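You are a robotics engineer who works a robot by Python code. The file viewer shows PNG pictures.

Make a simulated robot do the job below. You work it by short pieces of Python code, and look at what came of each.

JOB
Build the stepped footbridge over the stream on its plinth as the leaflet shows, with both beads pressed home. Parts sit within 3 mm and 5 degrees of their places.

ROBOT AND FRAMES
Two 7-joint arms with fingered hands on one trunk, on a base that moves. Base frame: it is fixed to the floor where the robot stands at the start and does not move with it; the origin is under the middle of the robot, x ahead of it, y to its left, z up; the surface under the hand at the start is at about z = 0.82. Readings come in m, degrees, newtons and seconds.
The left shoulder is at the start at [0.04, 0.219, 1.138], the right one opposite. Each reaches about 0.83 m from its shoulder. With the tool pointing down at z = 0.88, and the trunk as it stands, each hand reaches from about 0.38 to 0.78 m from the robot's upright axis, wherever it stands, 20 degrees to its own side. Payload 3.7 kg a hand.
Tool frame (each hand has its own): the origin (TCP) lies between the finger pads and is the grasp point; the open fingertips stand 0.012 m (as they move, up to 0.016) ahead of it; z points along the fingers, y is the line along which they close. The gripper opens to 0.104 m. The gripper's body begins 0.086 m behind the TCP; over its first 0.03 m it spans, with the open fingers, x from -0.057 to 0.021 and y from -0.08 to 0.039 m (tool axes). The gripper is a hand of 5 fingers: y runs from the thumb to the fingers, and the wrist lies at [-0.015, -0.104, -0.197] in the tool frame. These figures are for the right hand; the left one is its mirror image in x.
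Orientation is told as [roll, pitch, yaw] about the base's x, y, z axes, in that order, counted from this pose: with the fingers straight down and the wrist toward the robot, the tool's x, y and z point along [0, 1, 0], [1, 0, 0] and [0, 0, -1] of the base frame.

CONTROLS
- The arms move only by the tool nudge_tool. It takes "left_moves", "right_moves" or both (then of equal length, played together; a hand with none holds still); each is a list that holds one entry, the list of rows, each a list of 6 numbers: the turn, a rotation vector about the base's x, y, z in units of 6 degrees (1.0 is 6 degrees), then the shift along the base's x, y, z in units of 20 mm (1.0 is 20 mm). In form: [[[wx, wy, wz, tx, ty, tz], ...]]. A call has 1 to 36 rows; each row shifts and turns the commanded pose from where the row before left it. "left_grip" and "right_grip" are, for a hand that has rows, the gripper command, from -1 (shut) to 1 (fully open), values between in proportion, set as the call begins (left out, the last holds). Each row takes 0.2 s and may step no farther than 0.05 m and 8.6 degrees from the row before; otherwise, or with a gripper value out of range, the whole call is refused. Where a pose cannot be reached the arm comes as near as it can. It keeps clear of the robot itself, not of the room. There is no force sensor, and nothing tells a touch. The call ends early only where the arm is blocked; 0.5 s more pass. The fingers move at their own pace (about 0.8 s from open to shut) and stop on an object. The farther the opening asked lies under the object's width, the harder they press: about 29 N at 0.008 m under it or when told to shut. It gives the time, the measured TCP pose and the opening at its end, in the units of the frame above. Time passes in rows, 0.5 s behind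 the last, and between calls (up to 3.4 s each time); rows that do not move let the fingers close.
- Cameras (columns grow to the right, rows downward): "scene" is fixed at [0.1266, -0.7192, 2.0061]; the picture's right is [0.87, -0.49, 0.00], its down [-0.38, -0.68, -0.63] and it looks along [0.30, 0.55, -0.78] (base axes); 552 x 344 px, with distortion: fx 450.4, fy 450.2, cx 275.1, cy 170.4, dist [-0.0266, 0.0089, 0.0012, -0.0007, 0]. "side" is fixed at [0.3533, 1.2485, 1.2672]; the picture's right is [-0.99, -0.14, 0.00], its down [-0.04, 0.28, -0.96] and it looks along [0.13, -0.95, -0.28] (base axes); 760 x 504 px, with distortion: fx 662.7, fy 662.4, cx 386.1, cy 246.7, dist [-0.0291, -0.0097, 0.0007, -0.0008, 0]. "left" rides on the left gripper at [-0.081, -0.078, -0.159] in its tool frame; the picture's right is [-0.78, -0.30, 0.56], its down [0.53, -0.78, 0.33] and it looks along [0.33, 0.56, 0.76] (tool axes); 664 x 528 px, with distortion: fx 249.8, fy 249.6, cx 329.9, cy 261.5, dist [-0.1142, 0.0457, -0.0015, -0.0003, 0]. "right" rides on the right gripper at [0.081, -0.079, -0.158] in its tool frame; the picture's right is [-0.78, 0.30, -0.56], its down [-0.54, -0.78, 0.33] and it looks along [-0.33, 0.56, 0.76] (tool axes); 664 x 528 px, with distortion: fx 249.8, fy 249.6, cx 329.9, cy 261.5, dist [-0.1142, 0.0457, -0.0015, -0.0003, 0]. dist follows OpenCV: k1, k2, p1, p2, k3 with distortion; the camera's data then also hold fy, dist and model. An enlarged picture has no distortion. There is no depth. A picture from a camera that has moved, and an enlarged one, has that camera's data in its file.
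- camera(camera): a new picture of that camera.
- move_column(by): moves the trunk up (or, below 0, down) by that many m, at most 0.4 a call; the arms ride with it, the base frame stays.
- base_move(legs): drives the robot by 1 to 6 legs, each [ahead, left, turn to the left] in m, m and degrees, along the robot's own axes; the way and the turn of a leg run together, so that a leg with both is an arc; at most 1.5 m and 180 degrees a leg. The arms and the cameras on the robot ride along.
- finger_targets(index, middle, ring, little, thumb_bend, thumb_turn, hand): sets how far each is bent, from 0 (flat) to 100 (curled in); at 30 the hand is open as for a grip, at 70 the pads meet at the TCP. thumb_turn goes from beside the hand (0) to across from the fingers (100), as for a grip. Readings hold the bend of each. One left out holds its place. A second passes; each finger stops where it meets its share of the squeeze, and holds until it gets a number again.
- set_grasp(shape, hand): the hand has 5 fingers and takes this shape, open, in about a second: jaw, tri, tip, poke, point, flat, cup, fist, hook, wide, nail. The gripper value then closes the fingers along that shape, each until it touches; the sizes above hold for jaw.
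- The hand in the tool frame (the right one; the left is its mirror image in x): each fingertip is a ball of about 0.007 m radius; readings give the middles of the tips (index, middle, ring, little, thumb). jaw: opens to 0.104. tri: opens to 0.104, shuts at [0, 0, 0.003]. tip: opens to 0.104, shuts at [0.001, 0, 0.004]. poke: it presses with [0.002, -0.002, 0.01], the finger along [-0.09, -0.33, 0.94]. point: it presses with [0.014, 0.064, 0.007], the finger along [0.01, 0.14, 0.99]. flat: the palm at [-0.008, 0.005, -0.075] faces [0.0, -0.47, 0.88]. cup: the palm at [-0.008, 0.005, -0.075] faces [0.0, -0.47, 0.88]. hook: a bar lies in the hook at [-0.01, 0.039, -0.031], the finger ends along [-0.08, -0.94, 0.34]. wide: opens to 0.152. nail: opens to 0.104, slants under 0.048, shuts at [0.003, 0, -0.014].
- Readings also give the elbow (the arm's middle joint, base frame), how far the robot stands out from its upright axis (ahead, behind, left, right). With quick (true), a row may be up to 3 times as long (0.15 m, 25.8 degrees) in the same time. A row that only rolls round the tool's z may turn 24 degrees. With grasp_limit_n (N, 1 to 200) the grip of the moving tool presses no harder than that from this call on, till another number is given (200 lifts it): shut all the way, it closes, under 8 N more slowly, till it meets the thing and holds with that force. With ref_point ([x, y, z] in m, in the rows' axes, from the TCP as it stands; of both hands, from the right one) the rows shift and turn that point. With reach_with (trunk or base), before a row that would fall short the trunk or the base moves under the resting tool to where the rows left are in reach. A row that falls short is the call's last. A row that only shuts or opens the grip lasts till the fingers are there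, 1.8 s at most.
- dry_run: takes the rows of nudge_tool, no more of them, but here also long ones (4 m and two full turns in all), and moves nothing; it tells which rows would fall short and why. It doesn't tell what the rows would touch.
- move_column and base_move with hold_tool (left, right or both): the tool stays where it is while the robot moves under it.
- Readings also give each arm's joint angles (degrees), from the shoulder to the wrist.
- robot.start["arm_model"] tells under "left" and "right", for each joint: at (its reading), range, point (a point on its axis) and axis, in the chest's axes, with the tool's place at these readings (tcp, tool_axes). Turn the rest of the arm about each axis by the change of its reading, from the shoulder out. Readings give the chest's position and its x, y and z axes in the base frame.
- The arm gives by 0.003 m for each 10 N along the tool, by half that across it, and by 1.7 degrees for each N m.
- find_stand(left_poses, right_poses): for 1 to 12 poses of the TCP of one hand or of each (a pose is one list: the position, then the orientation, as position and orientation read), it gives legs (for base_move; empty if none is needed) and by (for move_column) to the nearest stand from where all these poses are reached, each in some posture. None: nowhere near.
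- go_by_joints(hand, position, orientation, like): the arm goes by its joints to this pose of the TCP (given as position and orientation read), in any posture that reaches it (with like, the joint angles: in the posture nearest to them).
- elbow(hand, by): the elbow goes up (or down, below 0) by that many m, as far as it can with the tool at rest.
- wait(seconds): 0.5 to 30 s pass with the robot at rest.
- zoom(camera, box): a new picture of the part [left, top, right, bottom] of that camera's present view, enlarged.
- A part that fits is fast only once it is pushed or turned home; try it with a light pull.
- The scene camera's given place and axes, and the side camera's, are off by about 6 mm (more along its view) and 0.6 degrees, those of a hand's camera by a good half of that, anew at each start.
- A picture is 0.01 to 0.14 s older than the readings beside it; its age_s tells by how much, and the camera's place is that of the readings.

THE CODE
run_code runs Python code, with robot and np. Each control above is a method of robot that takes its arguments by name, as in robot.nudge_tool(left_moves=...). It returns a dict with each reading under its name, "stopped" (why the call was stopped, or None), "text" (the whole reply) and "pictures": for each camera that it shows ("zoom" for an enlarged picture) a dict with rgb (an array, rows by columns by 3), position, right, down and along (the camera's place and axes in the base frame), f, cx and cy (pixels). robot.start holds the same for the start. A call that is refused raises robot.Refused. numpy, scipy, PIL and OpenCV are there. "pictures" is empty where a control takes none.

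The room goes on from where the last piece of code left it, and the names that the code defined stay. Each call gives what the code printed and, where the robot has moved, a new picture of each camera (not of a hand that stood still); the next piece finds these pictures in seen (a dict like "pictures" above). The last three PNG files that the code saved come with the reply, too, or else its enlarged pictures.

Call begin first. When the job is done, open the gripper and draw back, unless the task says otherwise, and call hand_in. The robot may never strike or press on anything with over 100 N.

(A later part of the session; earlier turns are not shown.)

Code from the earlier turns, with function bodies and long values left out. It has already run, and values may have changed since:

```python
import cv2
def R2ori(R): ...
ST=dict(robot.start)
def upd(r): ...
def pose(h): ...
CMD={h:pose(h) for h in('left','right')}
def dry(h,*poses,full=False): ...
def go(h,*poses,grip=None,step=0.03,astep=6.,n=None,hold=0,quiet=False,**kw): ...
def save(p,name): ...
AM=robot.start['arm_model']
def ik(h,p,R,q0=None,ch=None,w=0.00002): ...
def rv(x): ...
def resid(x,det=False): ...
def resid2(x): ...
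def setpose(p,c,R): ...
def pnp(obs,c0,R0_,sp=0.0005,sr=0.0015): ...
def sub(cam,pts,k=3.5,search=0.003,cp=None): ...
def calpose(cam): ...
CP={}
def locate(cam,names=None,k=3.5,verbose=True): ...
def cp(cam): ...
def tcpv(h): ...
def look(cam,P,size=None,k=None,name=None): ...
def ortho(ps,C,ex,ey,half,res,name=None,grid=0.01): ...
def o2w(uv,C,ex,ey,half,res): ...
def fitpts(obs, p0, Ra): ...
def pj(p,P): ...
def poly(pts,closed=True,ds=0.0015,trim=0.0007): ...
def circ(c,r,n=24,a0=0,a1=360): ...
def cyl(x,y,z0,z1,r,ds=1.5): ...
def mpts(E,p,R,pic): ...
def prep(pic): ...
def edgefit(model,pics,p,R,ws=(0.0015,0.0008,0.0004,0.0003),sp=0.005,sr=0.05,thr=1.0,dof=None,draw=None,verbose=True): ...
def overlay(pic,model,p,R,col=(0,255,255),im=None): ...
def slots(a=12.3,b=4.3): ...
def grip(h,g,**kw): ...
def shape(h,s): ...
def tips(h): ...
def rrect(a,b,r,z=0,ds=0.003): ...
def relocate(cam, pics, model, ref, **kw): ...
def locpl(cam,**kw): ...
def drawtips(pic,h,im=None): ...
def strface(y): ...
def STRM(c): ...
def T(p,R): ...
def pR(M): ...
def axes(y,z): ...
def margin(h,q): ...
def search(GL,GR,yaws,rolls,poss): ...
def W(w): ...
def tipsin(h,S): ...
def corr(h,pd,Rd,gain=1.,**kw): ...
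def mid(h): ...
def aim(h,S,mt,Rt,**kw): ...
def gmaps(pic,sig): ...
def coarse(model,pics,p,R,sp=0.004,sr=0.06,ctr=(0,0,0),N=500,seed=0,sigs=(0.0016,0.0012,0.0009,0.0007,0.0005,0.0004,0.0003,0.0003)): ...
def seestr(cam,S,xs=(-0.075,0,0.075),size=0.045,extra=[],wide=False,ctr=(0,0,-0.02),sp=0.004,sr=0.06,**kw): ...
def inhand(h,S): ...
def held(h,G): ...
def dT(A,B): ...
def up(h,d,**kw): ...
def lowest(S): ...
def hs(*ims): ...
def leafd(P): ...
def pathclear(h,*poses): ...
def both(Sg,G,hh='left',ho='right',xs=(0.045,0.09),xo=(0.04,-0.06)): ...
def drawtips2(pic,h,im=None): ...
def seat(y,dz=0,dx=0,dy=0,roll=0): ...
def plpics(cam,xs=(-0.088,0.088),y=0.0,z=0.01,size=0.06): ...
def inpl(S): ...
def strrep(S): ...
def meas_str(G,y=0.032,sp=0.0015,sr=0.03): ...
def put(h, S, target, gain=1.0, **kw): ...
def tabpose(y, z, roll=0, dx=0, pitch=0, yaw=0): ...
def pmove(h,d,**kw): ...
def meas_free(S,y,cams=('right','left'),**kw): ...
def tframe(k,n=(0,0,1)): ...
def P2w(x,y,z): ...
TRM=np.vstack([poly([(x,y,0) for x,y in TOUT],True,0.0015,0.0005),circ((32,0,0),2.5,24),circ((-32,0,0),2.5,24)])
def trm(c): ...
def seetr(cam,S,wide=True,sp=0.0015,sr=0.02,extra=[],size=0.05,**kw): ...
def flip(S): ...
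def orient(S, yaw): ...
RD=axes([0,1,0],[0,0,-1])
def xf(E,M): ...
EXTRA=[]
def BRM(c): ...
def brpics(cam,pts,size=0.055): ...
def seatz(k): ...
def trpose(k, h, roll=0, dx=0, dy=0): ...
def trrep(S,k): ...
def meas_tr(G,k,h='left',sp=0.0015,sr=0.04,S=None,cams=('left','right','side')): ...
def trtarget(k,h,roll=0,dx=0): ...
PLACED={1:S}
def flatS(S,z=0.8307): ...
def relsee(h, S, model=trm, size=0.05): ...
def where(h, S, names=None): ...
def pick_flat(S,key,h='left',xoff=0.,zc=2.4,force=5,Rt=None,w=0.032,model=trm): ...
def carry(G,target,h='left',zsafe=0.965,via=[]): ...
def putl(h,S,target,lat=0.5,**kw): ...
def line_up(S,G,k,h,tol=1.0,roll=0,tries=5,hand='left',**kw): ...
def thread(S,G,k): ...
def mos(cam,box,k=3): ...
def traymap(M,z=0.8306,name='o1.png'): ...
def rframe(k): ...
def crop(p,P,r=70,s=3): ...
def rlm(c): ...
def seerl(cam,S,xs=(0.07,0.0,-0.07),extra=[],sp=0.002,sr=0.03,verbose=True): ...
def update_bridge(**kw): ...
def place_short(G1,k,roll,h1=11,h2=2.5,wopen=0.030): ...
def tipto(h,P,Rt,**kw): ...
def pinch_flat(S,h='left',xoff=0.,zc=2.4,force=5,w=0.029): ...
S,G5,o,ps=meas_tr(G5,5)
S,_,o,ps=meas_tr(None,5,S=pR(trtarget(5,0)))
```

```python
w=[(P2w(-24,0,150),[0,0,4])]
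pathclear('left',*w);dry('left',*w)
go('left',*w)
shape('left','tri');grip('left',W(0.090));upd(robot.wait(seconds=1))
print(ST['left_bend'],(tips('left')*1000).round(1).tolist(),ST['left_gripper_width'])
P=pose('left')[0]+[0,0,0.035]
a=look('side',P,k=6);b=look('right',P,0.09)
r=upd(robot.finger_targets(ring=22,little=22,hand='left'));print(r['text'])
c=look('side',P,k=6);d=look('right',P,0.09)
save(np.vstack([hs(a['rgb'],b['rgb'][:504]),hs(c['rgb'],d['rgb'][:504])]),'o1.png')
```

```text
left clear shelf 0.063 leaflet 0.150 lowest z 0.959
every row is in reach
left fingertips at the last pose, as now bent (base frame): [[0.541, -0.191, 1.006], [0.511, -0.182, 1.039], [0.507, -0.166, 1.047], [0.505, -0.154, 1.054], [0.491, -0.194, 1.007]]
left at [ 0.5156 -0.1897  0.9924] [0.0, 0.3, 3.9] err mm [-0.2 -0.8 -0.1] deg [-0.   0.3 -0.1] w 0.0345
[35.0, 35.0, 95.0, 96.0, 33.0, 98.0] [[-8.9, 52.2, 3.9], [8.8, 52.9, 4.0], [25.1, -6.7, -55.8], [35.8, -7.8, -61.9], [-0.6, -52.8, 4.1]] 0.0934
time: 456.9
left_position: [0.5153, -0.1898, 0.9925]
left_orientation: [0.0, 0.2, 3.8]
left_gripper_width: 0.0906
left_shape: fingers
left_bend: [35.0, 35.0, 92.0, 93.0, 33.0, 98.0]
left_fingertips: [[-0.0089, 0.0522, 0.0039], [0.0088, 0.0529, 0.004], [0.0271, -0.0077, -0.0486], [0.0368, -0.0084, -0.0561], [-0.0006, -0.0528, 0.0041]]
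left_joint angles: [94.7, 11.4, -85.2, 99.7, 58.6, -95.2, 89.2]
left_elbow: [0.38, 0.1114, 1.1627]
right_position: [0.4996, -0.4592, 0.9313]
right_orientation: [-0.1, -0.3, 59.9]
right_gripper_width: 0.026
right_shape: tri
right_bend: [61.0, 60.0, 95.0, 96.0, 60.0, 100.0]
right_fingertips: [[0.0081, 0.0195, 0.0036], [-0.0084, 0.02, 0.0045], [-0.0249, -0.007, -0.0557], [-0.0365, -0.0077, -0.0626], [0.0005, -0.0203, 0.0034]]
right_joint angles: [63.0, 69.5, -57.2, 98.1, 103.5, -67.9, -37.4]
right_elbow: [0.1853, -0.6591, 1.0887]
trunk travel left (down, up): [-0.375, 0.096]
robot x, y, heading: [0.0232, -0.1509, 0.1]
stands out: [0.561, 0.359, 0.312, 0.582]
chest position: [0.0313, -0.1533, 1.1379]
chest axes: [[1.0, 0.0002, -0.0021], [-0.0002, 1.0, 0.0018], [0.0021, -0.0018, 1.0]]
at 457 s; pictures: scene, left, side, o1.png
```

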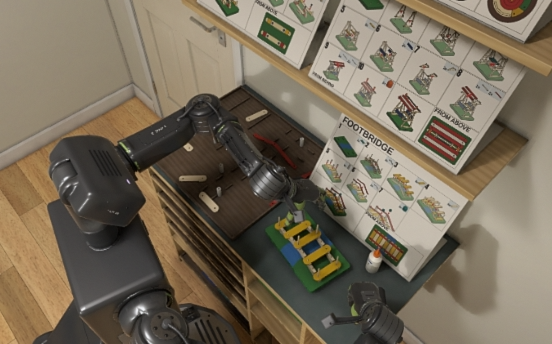

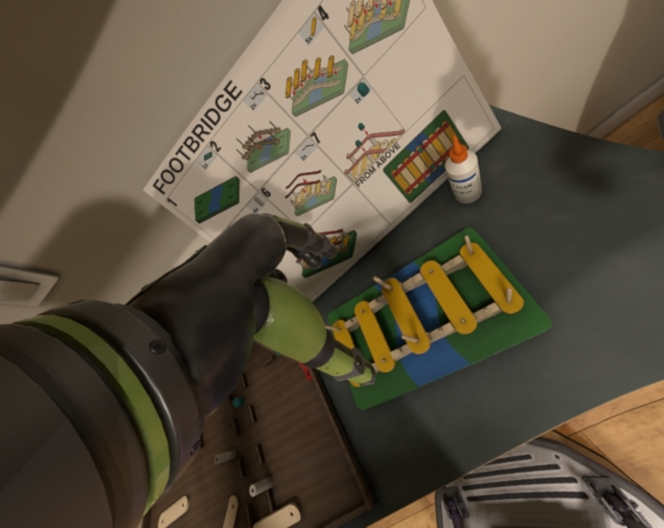

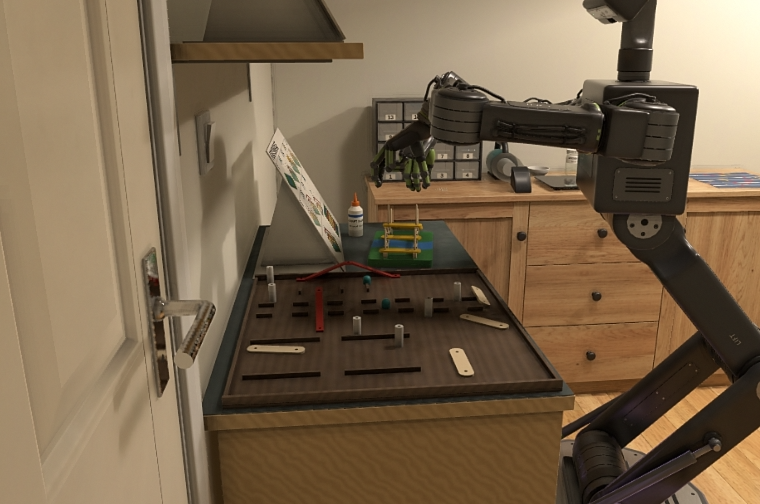

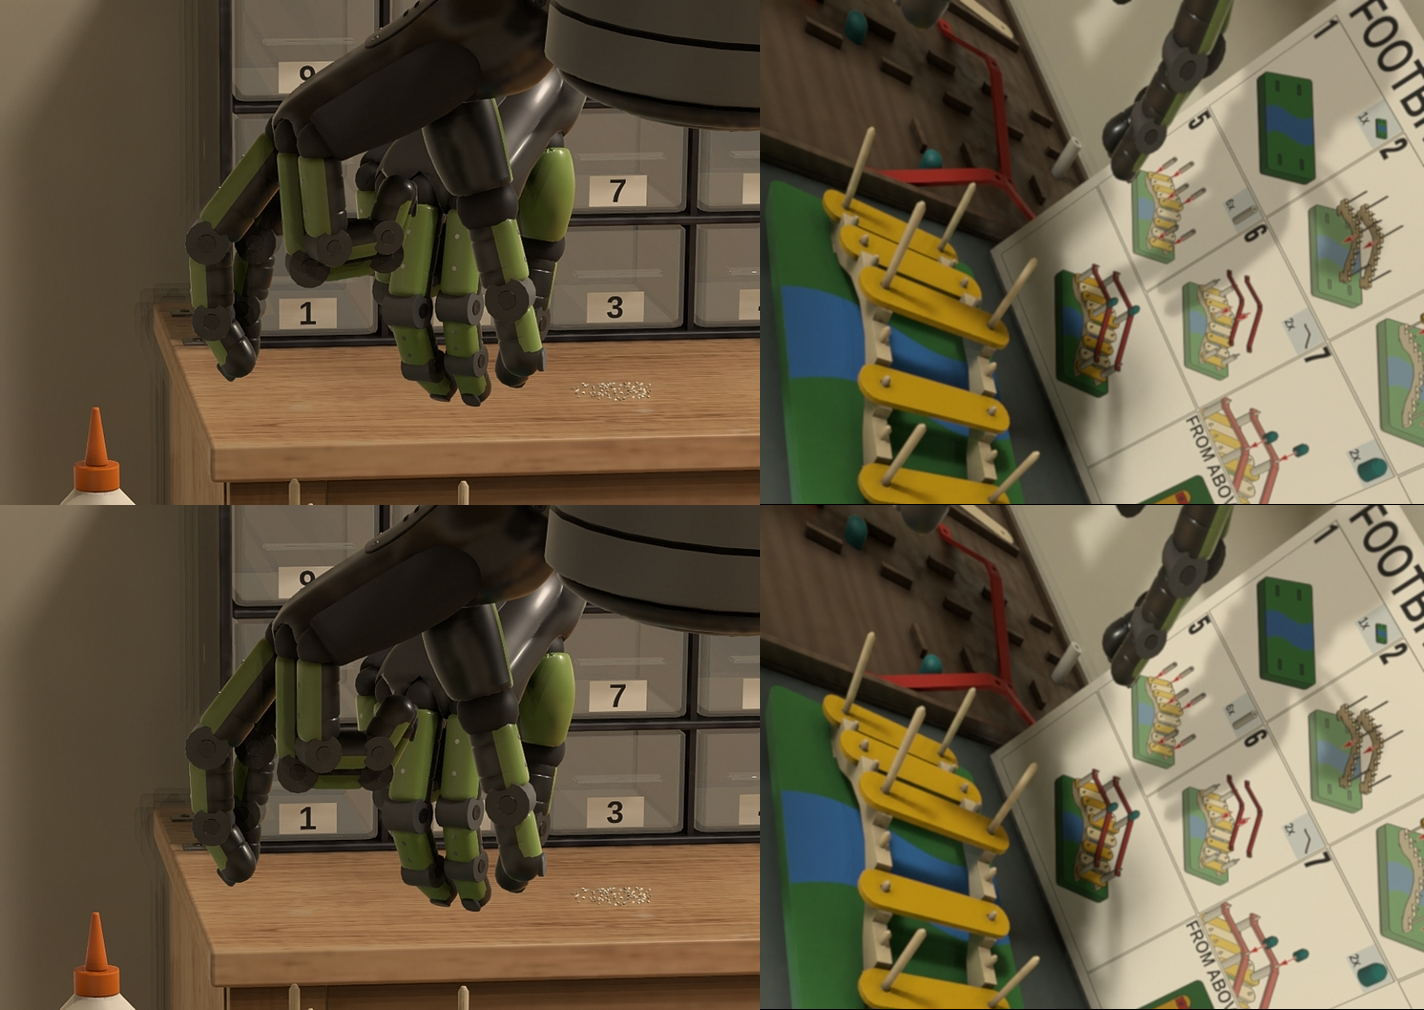

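```python
for i in range(3):
    upd(robot.wait(seconds=1.5));print(ST['left_bend'],ST['left_gripper_width'])
print(AM['left']['range'],ST["left joints allow a turn about the tool's z of"])
```

```text
[35.0, 35.0, 86.0, 87.0, 33.0, 98.0] 0.0906
[35.0, 35.0, 80.0, 82.0, 33.0, 98.0] 0.0906
[35.0, 35.0, 74.0, 77.0, 33.0, 98.0] 0.0906
[[-66.0, 170.0], [-23.0, 147.0], [-147.0, 147.0], [2.0, 144.0], [-164.0, 164.0], [-115.0, 115.0], [-172.0, 172.0]] [160.0, -100.0]
at 461 s; pictures: scene, side
```

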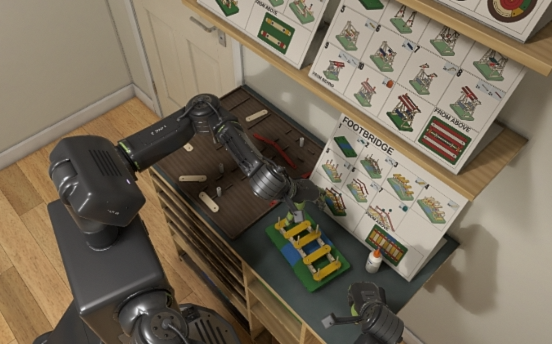

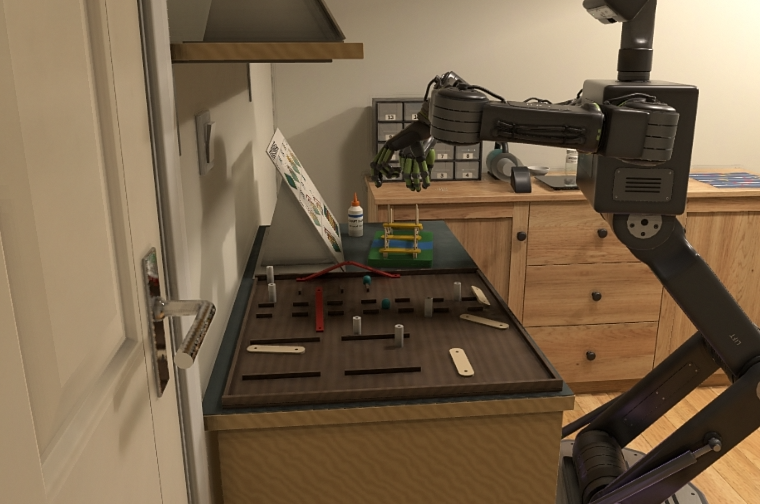

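```python
def ft(wait=0,**k):
    r=upd(robot.finger_targets(hand='left',**k))
    if wait: upd(robot.wait(seconds=wait))
    print(ST['left_bend'],(tips('left')*1000).round(1).tolist(),ST['left_gripper_width']);return r
upd(robot.wait(seconds=14));print(ST['left_bend'],(tips('left')*1000).round(1).tolist())
ft(index=30,middle=30,thumb_bend=28,wait=2)
a=look('side',P,k=6)
ft(index=38,middle=38,thumb_bend=36,wait=2.5)
ft(index=35,middle=35,thumb_bend=33,wait=2)
c=look('side',P,k=6);d=look('left',pose('left')[0],0.08)
save(hs(a['rgb'],c['rgb'],d['rgb'][:504]),'o1.png')
```

```text
[35.0, 35.0, 41.0, 66.0, 33.0, 98.0] [[-8.9, 52.2, 3.9], [8.8, 52.9, 4.0], [28.2, 46.4, -5.3], [40.1, 21.7, -26.0], [-0.6, -52.8, 4.1]]
[33.0, 30.0, 41.0, 66.0, 33.0, 98.0] [[-5.8, 55.3, 3.2], [11.3, 59.0, 3.4], [28.2, 46.4, -5.3], [40.1, 21.7, -26.0], [2.5, -62.0, 1.4]] 0.1015
[30.0, 36.0, 41.0, 66.0, 35.0, 98.0] [[-6.9, 57.8, 2.9], [11.0, 51.0, 4.9], [28.2, 46.4, -5.3], [40.1, 21.7, -26.0], [-0.2, -53.3, 3.0]] 0.0958
[30.0, 35.0, 41.0, 66.0, 36.0, 98.0] [[-6.9, 57.8, 2.9], [10.3, 51.9, 3.4], [28.2, 46.4, -5.3], [40.1, 21.7, -26.0], [0.0, -53.7, 2.7]] 0.0964
at 486 s; pictures: scene, left, side
```

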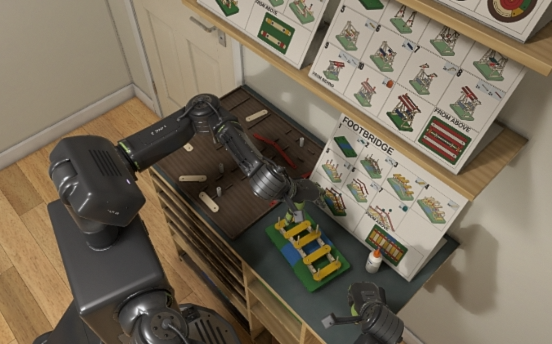

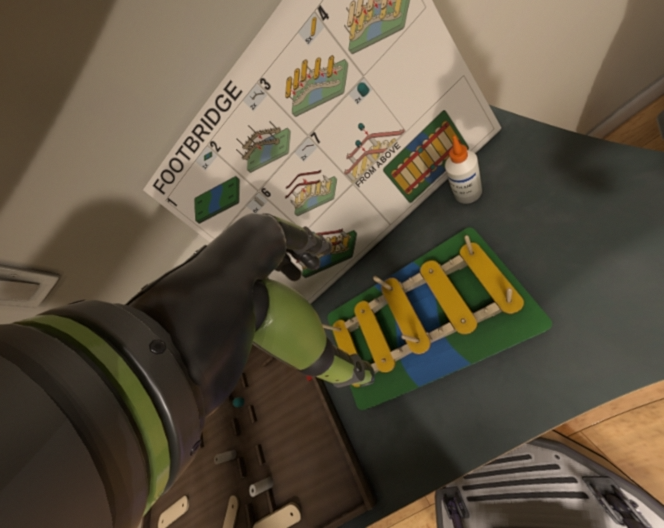

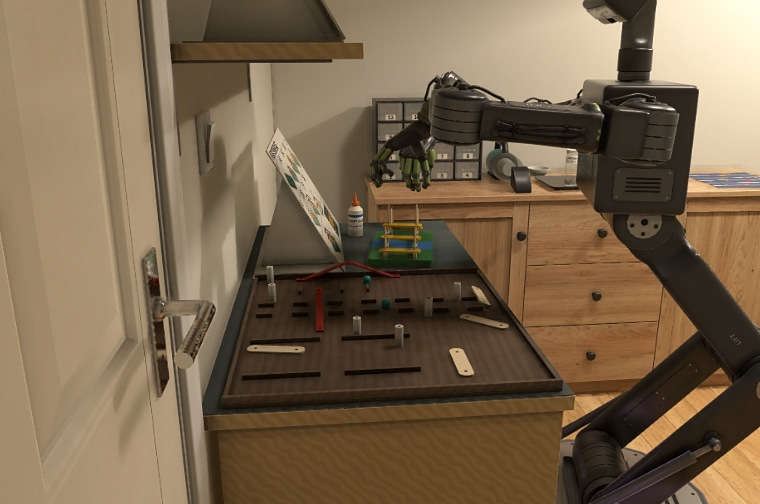

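```python
shape('left','jaw');grip('left',1,grasp_limit_n=12);print(ST['left_bend'],(tips('left')*1000).round(1).tolist())
ft(ring=20,little=20,wait=0.5)
ft(index=38,middle=38,thumb_bend=36,wait=0.5)
ft(index=35,middle=35,thumb_bend=33,wait=0.5)
ft(index=30,middle=30,thumb_bend=28,wait=0.5)
ft(index=26,middle=26,thumb_bend=25,wait=0.5)
ft(index=35,middle=35,thumb_bend=35,wait=0.5)
c=look('side',P,k=6);d=look('left',pose('left')[0],0.08)
save(hs(c['rgb'],d['rgb'][:504]),'o1.png')
```

```text
[30.0, 30.0, 30.0, 33.0, 30.0, 97.0] [[-6.1, 58.4, 2.8], [10.2, 59.5, 4.3], [27.6, 59.3, 0.1], [42.5, 54.3, -17.8], [1.0, -59.8, 1.5]]
[30.0, 30.0, 20.0, 27.0, 27.0, 97.0] [[-6.1, 58.4, 2.8], [10.2, 59.5, 4.3], [29.1, 74.0, -5.2], [44.3, 58.5, -19.7], [-0.7, -59.9, 0.9]] 0.1041
[30.0, 38.0, 20.0, 26.0, 36.0, 97.0] [[-6.1, 58.4, 2.8], [10.8, 49.2, 4.5], [29.1, 74.0, -5.2], [44.9, 61.2, -21.5], [-2.0, -52.5, 2.5]] 0.0962
[35.0, 35.0, 20.0, 25.0, 35.0, 97.0] [[-6.2, 52.8, 4.4], [11.0, 51.8, 3.9], [29.1, 74.0, -5.2], [46.7, 60.4, -21.2], [-0.9, -56.4, 1.8]] 0.0934
[31.0, 30.0, 20.0, 28.0, 27.0, 97.0] [[-5.9, 57.9, 2.4], [11.1, 59.2, 3.8], [29.1, 74.0, -5.2], [44.5, 57.8, -20.7], [-0.3, -60.9, 1.0]] 0.1033
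[27.0, 26.0, 20.0, 27.0, 23.0, 97.0] [[-5.8, 63.1, 1.2], [10.9, 65.8, 3.8], [29.1, 74.0, -5.2], [44.1, 58.3, -20.1], [0.1, -64.2, 0.2]] 0.1115
[29.0, 35.0, 20.0, 26.0, 34.0, 97.0] [[-6.7, 59.8, 2.2], [11.1, 52.2, 3.7], [29.1, 74.0, -5.2], [45.4, 58.2, -19.7], [-1.3, -53.8, 3.3]] 0.0991
at 497 s; pictures: scene, side, o1.png
```

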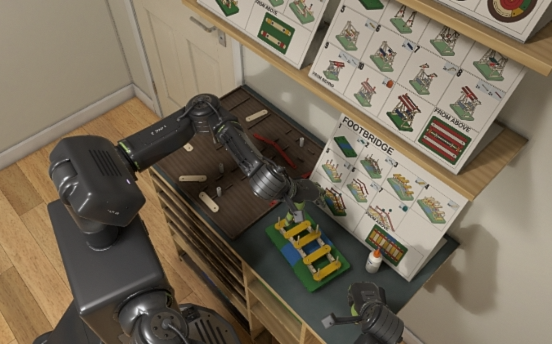

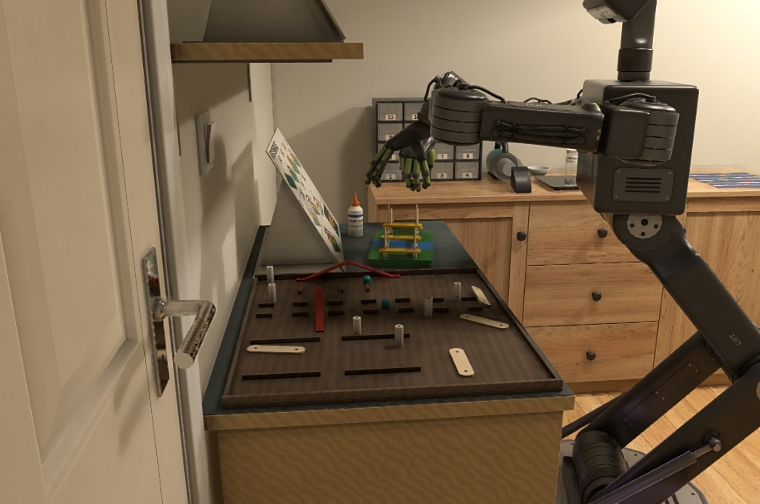

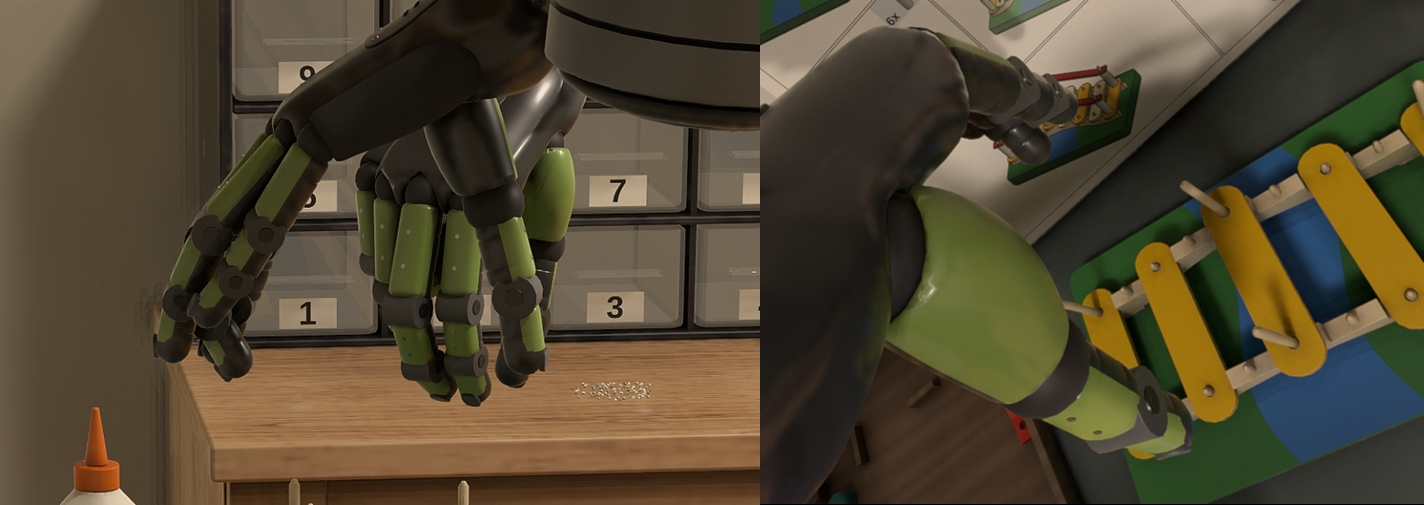

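```python
shape('left','nail');grip('left',W(0.029),grasp_limit_n=5)
w=[((0.49,0.0,0.99),[0,0,10]),((0.44,0.26,0.96),[0,0,14])]
pathclear('left',*w);dry('left',*w)
go('left',*w)
CP.pop('left',None);locate('left')
ps=[look('left',np.array(P),0.09) for P in [(0.47,0.13,0.83),(0.36,0.1,0.83),(0.55,0.06,0.83),(0.34,0.2,0.83)]]
im=ortho(ps,[0.45,0.12,0.8346],[0,-1,0],[-1,0,0],(0.14,0.16),0.0003)
def gridsave(im,C,half,res,name,gam=0.65):
    im=np.clip(255*(im/255.)**gam,0,255).astype(np.uint8);hy,hx=half
    for x in np.arange(np.ceil((C[0]-hx)/0.02)*0.02,C[0]+hx,0.02):
        v=int(round((hx-(x-C[0]))/res));cv2.putText(im,'%.2f'%x,(2,v),0,0.4,(0,255,255),1)
        for y in np.arange(np.ceil((C[1]-hy)/0.02)*0.02,C[1]+hy,0.02):
            u=int(round((hy-(y-C[1]))/res));cv2.circle(im,(u,v),1,(0,255,255),-1);cv2.putText(im,'%.2f'%y,(u-14,im.shape[0]-4),0,0.4,(0,255,255),1)
    save(im,name)
gridsave(im,[0.45,0.12],(0.14,0.16),0.0003,'o1.png')
```

```text
left clear shelf 0.177 leaflet 0.161 lowest z 0.945
every row is in reach
left fingertips at the last pose, as now bent (base frame): [[0.461, 0.261, 0.973], [0.434, 0.266, 1.007], [0.427, 0.281, 1.015], [0.423, 0.291, 1.021], [0.419, 0.251, 0.974]]
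left at [0.4417 0.2566 0.9583] [0.1, 0.4, 14.0] err mm [ 1.7 -3.4 -1.7] deg [ 0.   0.4 -0. ] w 0.0277
locate left 17 shift [-1.55  1.93 -0.35] maxres 0.13
at 505 s; pictures: scene, left, side, o1.png
```

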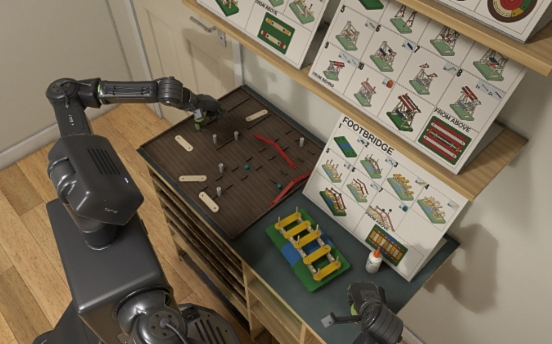

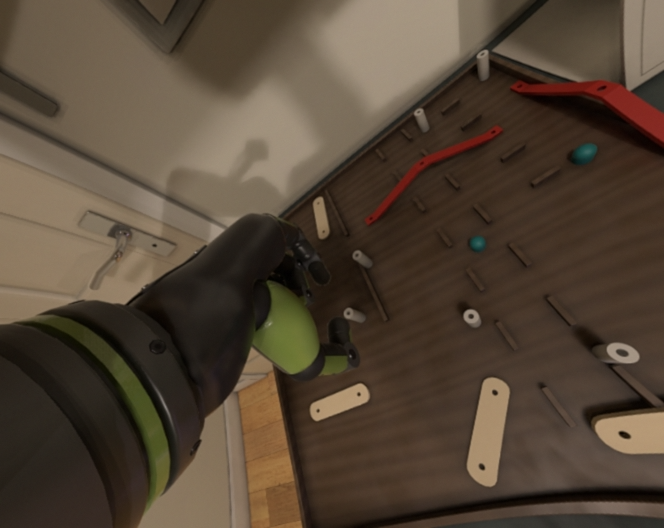

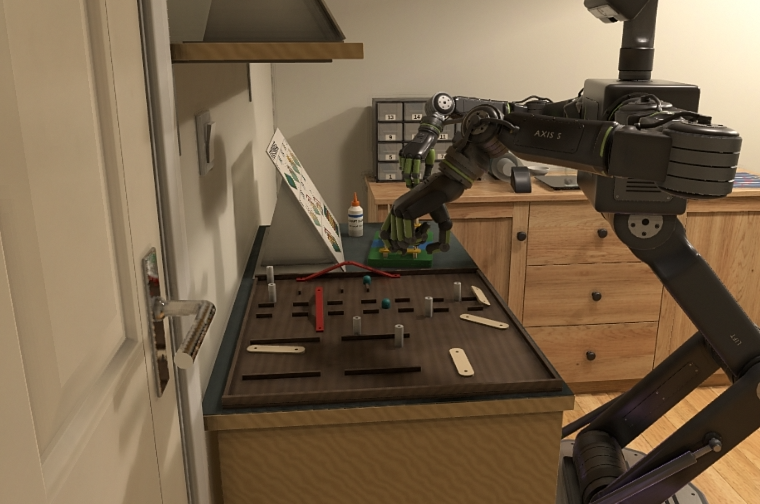

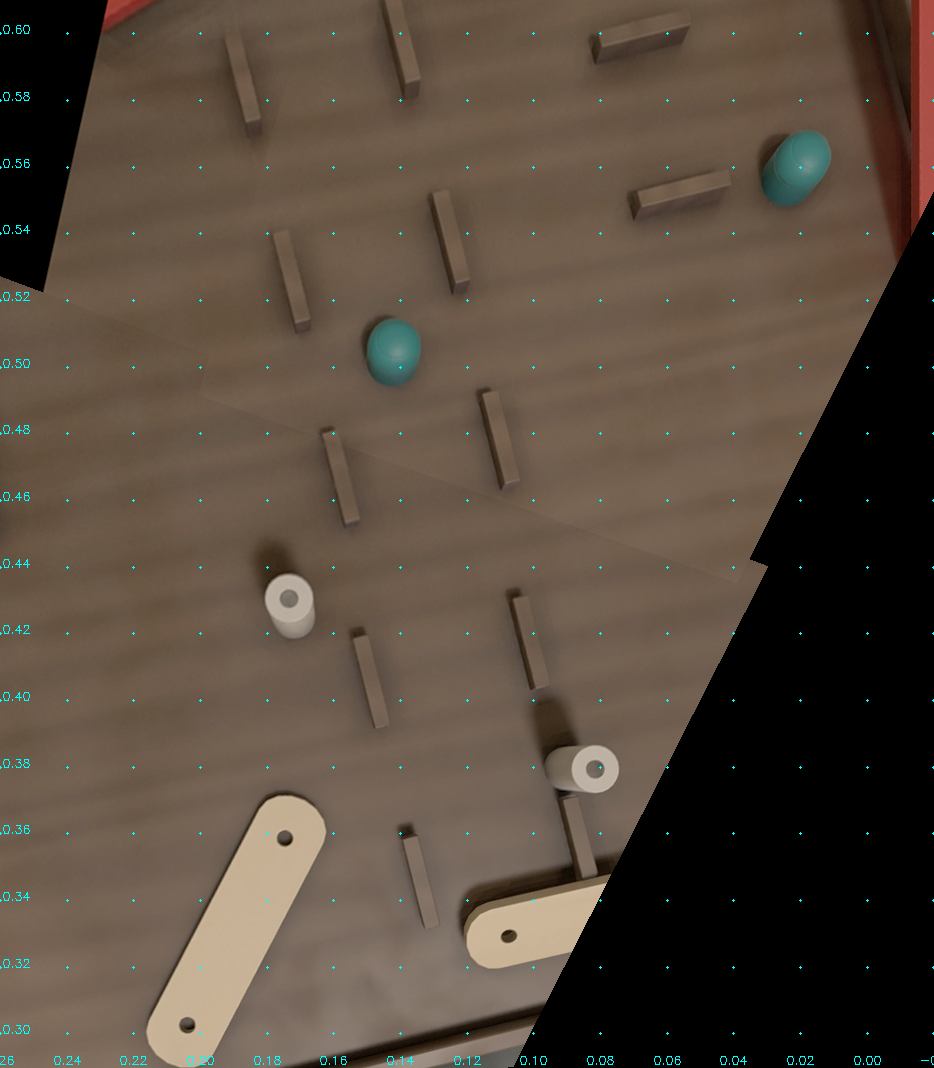

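```python
RB0=np.array([0.4728,0.1339,0.8346]);RBx=np.array([np.cos(np.radians(12.5)),np.sin(np.radians(12.5)),0]);RBy=np.cross([0,0,1],RBx)
S=orient(flatS(tframe('C3')),14);print(S)
Rd=S[1]@RD;print(R2ori(Rd))
dry('left',(S[0]+[0,0,0.05],Rd),(S[0]+[0,0,-0.012],Rd))
print(ik('left',S[0],Rd))
```

```text
(array([0.363 , 0.3484, 0.8307]), array([[ 0.2371,  0.9715,  0.    ],
       [-0.9715,  0.2371,  0.    ],
       [ 0.    ,  0.    ,  1.    ]]))
[ 0.      0.     13.7143]
every row is in reach
left fingertips at the last pose, as now bent (base frame): [[0.383, 0.35, 0.831], [0.356, 0.354, 0.865], [0.35, 0.369, 0.873], [0.345, 0.379, 0.88], [0.34, 0.339, 0.832]]
(array([  75.2,  106.8, -101.9,  118. ,   52.8,  -34.4,   45.7]), 0.0)
at 505 s; pictures: scene, side
```

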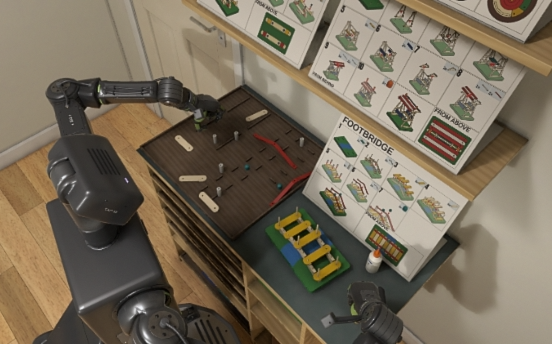

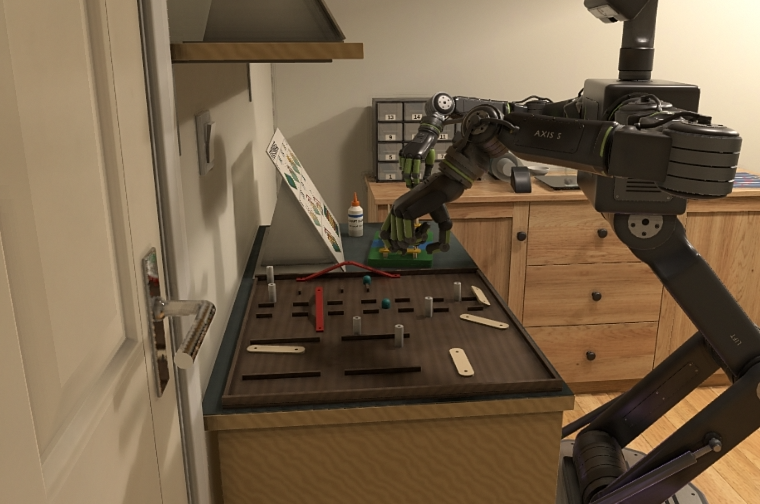

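```python
G=pick_flat(S,'C3',xoff=3,w=0.029)
```

```text
pre [[3.7, 21.8, 7.4], [3.8, -21.7, 9.2]]
down [[2.3, 21.1, 3.8], [3.0, -22.8, 4.7]]
down [[3.7, 21.8, 3.3], [3.8, -22.2, 4.2]]
closed 0.0184
edgefit inl 218/423 med 0.081 mm d [0.01 0.06 0.01] [ 0.06 -0.25 -0.  ]
lifted 0.0177 [[4.8, 16.7, 3.1], [5.2, -16.7, 4.8]] [0.3632 0.3486 0.8429] (array([-0.3,  0.2, -0.9]), array([-0.4,  3.7, -0.3]))
at 515 s; pictures: scene, left, side, o1.png
```

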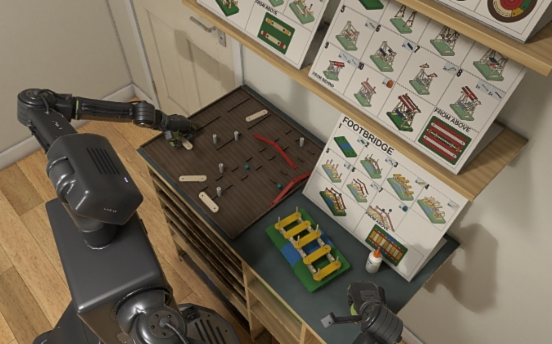

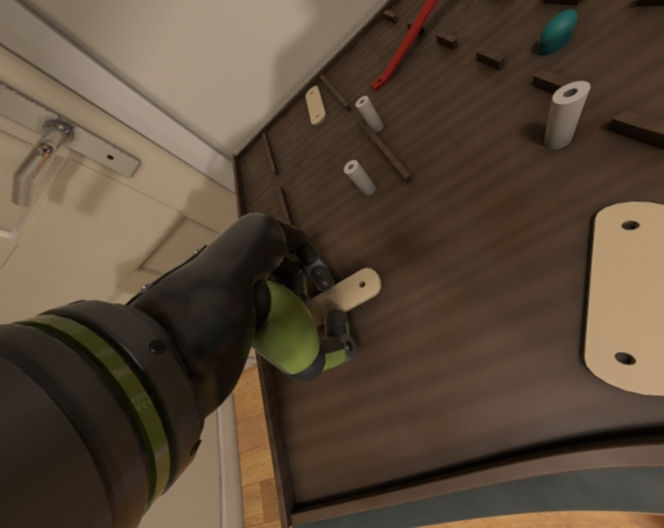

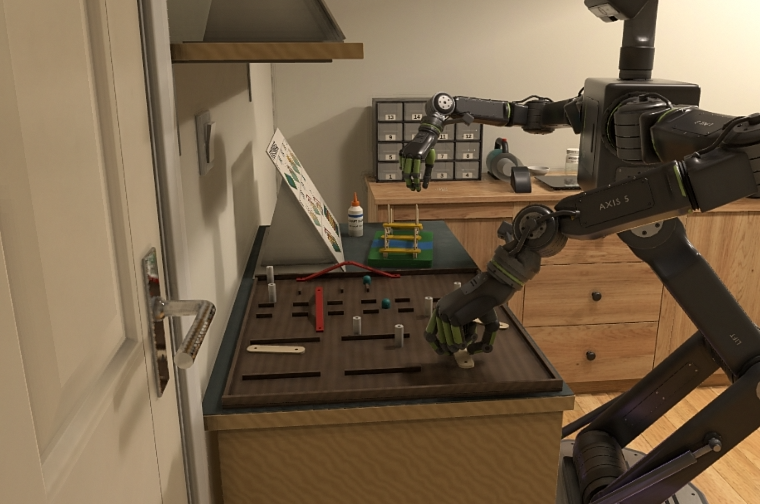

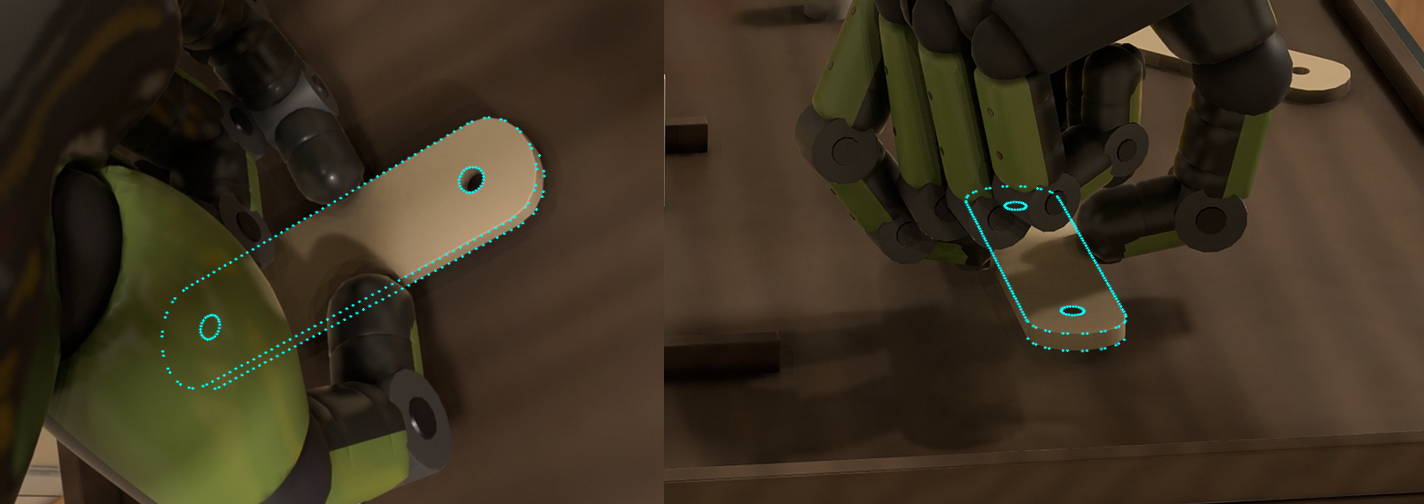

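```python
RRIB=np.c_[-RBy,RBx,[0,0,1]]
def ribtarget(h,a=-6,b=-12,roll=0): return T(RB0+(a*RBx+b*RBy)/1000+[0,0,0.004+h/1000],RRIB@rv([np.radians(roll),0,0]))
up('left',0.05,step=0.015,quiet=True)
tg=pR(ribtarget(45)@np.linalg.inv(G));dry('left',tg,pR(ribtarget(0)@np.linalg.inv(G)))
go('left',tg,step=0.02)
def seeheld(G,h='left',sp=0.002,sr=0.08):
    S=held(h,G);where(h,S);S=held(h,G);S,ps=seetr(h,S,extra=[look('side',S[0],k=6.5)],sp=sp,sr=sr)
    save(hs(*[overlay(q,trm,*S)[:504] for q in ps]),'o1.png');print('vs ribs',dT(ribtarget(0),T(*S)));return S,inhand(h,S)
S,G=seeheld(G)
put('left',S,ribtarget(9,roll=5),step=0.008,astep=2)
S,G=seeheld(G)
```

```text
every row is in reach
left fingertips at the last pose, as now bent (base frame): [[0.485, 0.118, 0.841], [0.464, 0.128, 0.883], [0.458, 0.144, 0.889], [0.455, 0.155, 0.893], [0.454, 0.11, 0.842]]
left at [0.4708 0.116  0.8724] [-3.7, -0.3, 12.8] err mm [ 0.1 -2.3 -0.2] deg [-0.   0.2 -0.2] w 0.0168
edgefit inl 252/422 med 0.067 mm d [ 0.01 -0.04  0.01] [-0.   -0.23 -0.05]
vs ribs (array([ 1.8, -1.1, 43.9]), array([1.6, 6. , 0.9]))
left at [0.4722 0.1173 0.8354] [-9.3, -3.6, 11.9] err mm [ 0.1 -1.9 -2.7] deg [ 0.4  0.4 -0.1] w 0.0168
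edgefit inl 220/422 med 0.068 mm d [-0.04  0.04  0.02] [-0.05  0.51  0.12]
vs ribs (array([-0.6, -0.5,  7.9]), array([4.8, 1.6, 0.2]))
at 521 s; pictures: scene, left, side, o1.png
```

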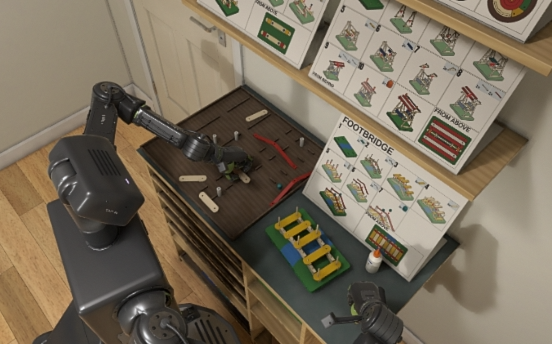

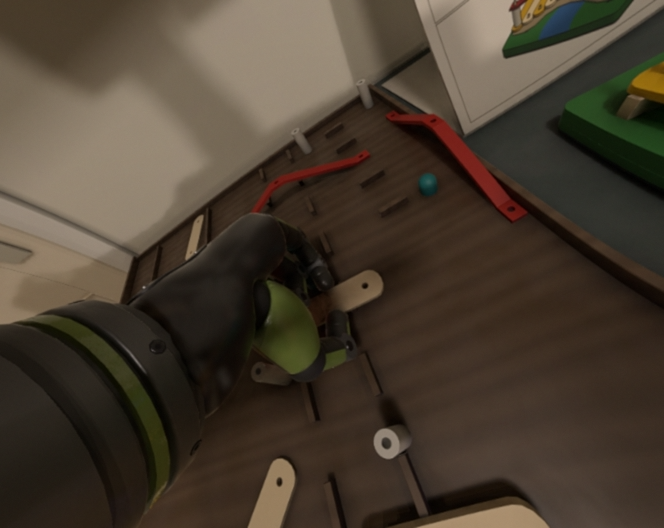

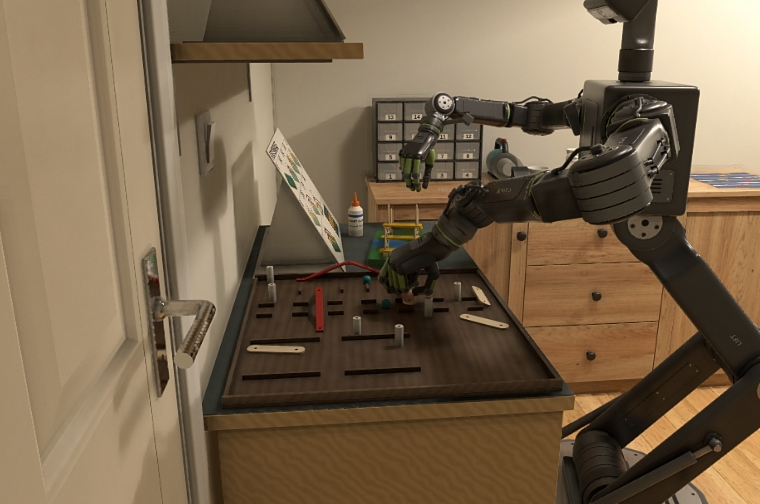

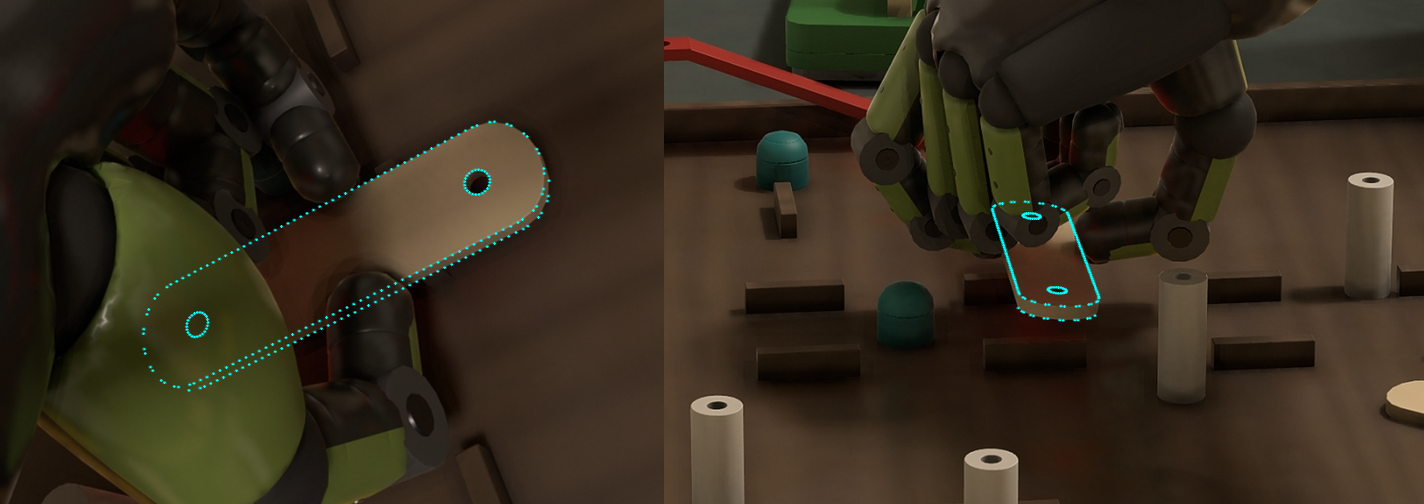

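```python
put('left',S,ribtarget(1.5,roll=3),step=0.003,astep=2)
grip('left',W(0.030))
up('left',0.06,step=0.012,quiet=True)
def seeribs(S0_=None):
    S=pR(ribtarget(0)) if S0_ is None else S0_
    where('left',S);S,ps=seetr('left',S,extra=[look('side',S[0],k=6.5)],sp=0.003,sr=0.03)
    save(hs(*[overlay(q,trm,*S)[:504] for q in ps]),'o1.png');print('vs ribs',dT(ribtarget(0),T(*S)));return S
S=seeribs()
```

```text
left at [0.4722 0.1181 0.8305] [-10.9, -2.0, 11.8] err mm [-0.3 -0.2 -1.2] deg [ 0.4  0.3 -0.1] w 0.0168
edgefit inl 340/420 med 0.067 mm d [-0.03  0.03  0.05] [ 0.12 -0.51  0.01]
vs ribs (array([0.1, 0.8, 0.1]), array([0.4, 0. , 1. ]))
at 525 s; pictures: scene, left, side, o1.png
```

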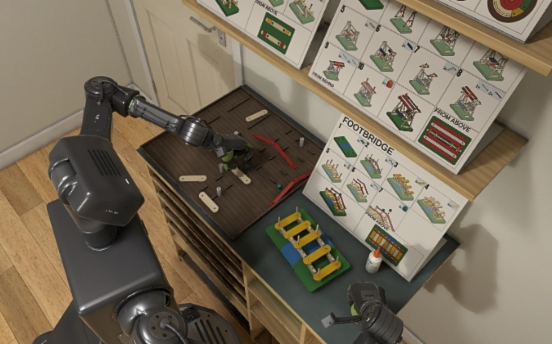

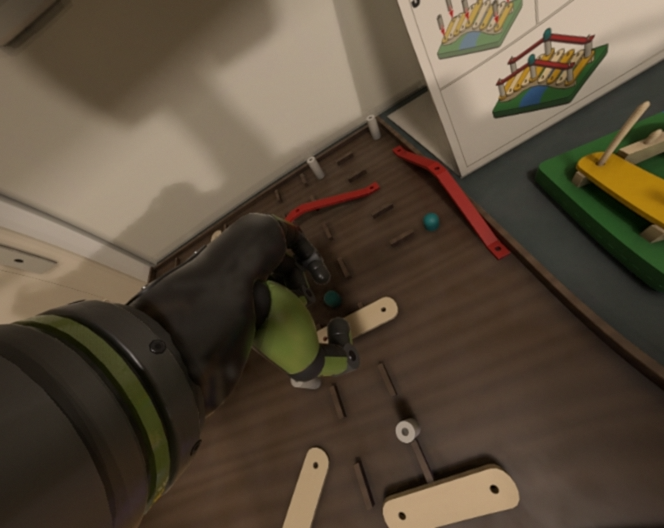

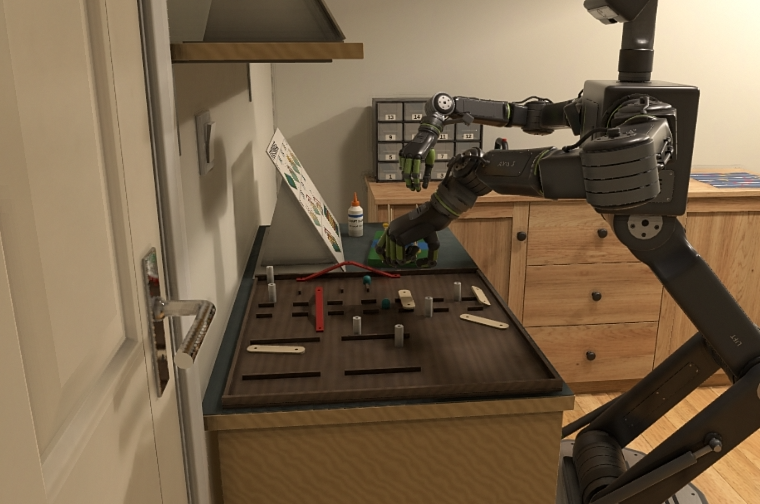

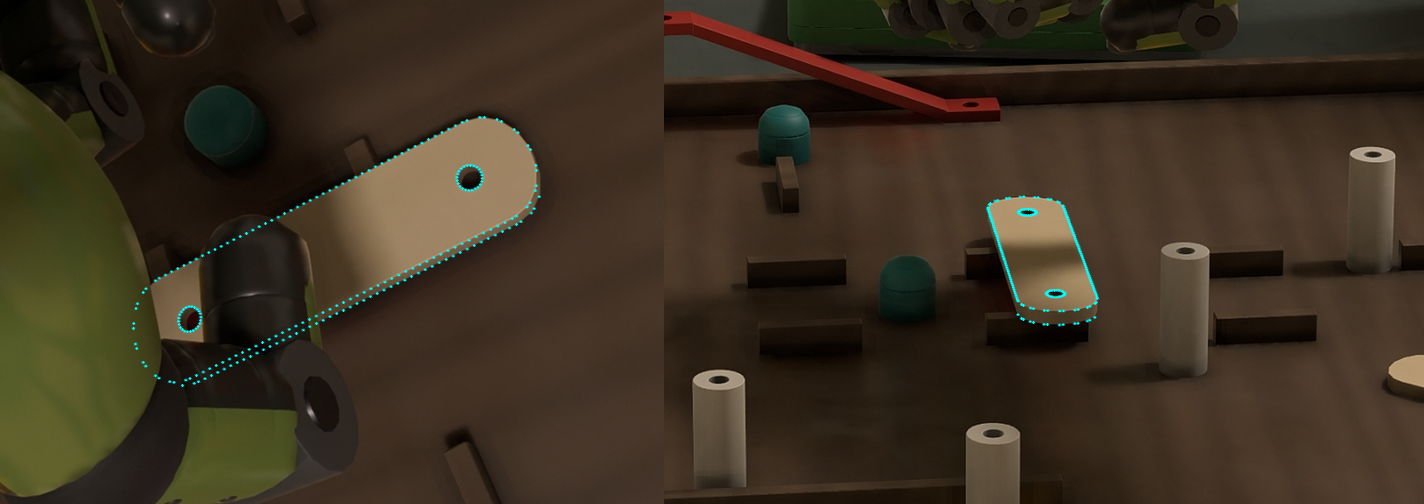

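```python
RLn=axes([1,0,0],[0,0,-1])
w=[(S[0]+[0,0,0.10],None),(S[0]+[0,0,0.10],S[1]@RLn)]
dry('left',(w[0][0],CMD['left'][1]),w[1],(S[0],w[1][1]));go('left',*w)
shape('left','jaw');grip('left',1,grasp_limit_n=12)
for w_ in (0.092,0.086,0.080):
    grip('left',W(w_));upd(robot.wait(seconds=1));print(w_,ST['left_gripper_width'],ST['left_bend'],(tips('left')*1000).round(1).tolist())
grip('left',1);upd(robot.wait(seconds=1));print(ST['left_gripper_width'],ST['left_bend'],(tips('left')*1000).round(1).tolist())
```

```text
every row is in reach
left fingertips at the last pose, as now bent (base frame): [[0.472, 0.097, 0.851], [0.477, 0.125, 0.884], [0.491, 0.131, 0.894], [0.503, 0.135, 0.9], [0.462, 0.141, 0.851]]
left at [0.4701 0.1184 0.9378] [0.6, 0.5, -76.8] err mm [-0.2 -2.6 -0.9] deg [ 0.5 -0.1 -0.3] w 0.03
0.092 0.0927 [35.0, 34.0, 34.0, 35.0, 36.0, 98.0] [[-5.8, 48.9, 6.4], [11.3, 54.1, 3.9], [27.1, 53.1, 0.0], [43.3, 53.0, -17.1], [0.0, -55.2, 2.4]]
0.086 0.0879 [36.0, 37.0, 37.0, 37.0, 38.0, 98.0] [[-5.9, 47.0, 6.0], [11.3, 51.2, 3.8], [27.5, 50.6, 0.3], [42.7, 51.8, -16.1], [0.1, -50.9, 2.4]]
0.08 0.0779 [39.0, 39.0, 39.0, 40.0, 40.0, 98.0] [[-5.5, 47.2, 3.7], [11.4, 46.3, 3.5], [27.7, 48.8, 0.4], [42.5, 48.5, -15.0], [0.4, -47.8, 2.8]]
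0.1013 [31.0, 30.0, 30.0, 31.0, 30.0, 97.0] [[-5.8, 58.1, 3.3], [11.1, 58.9, 3.7], [27.2, 59.9, 0.4], [44.0, 56.9, -20.2], [0.2, -60.4, 1.3]]
at 538 s; pictures: scene, left, side
```

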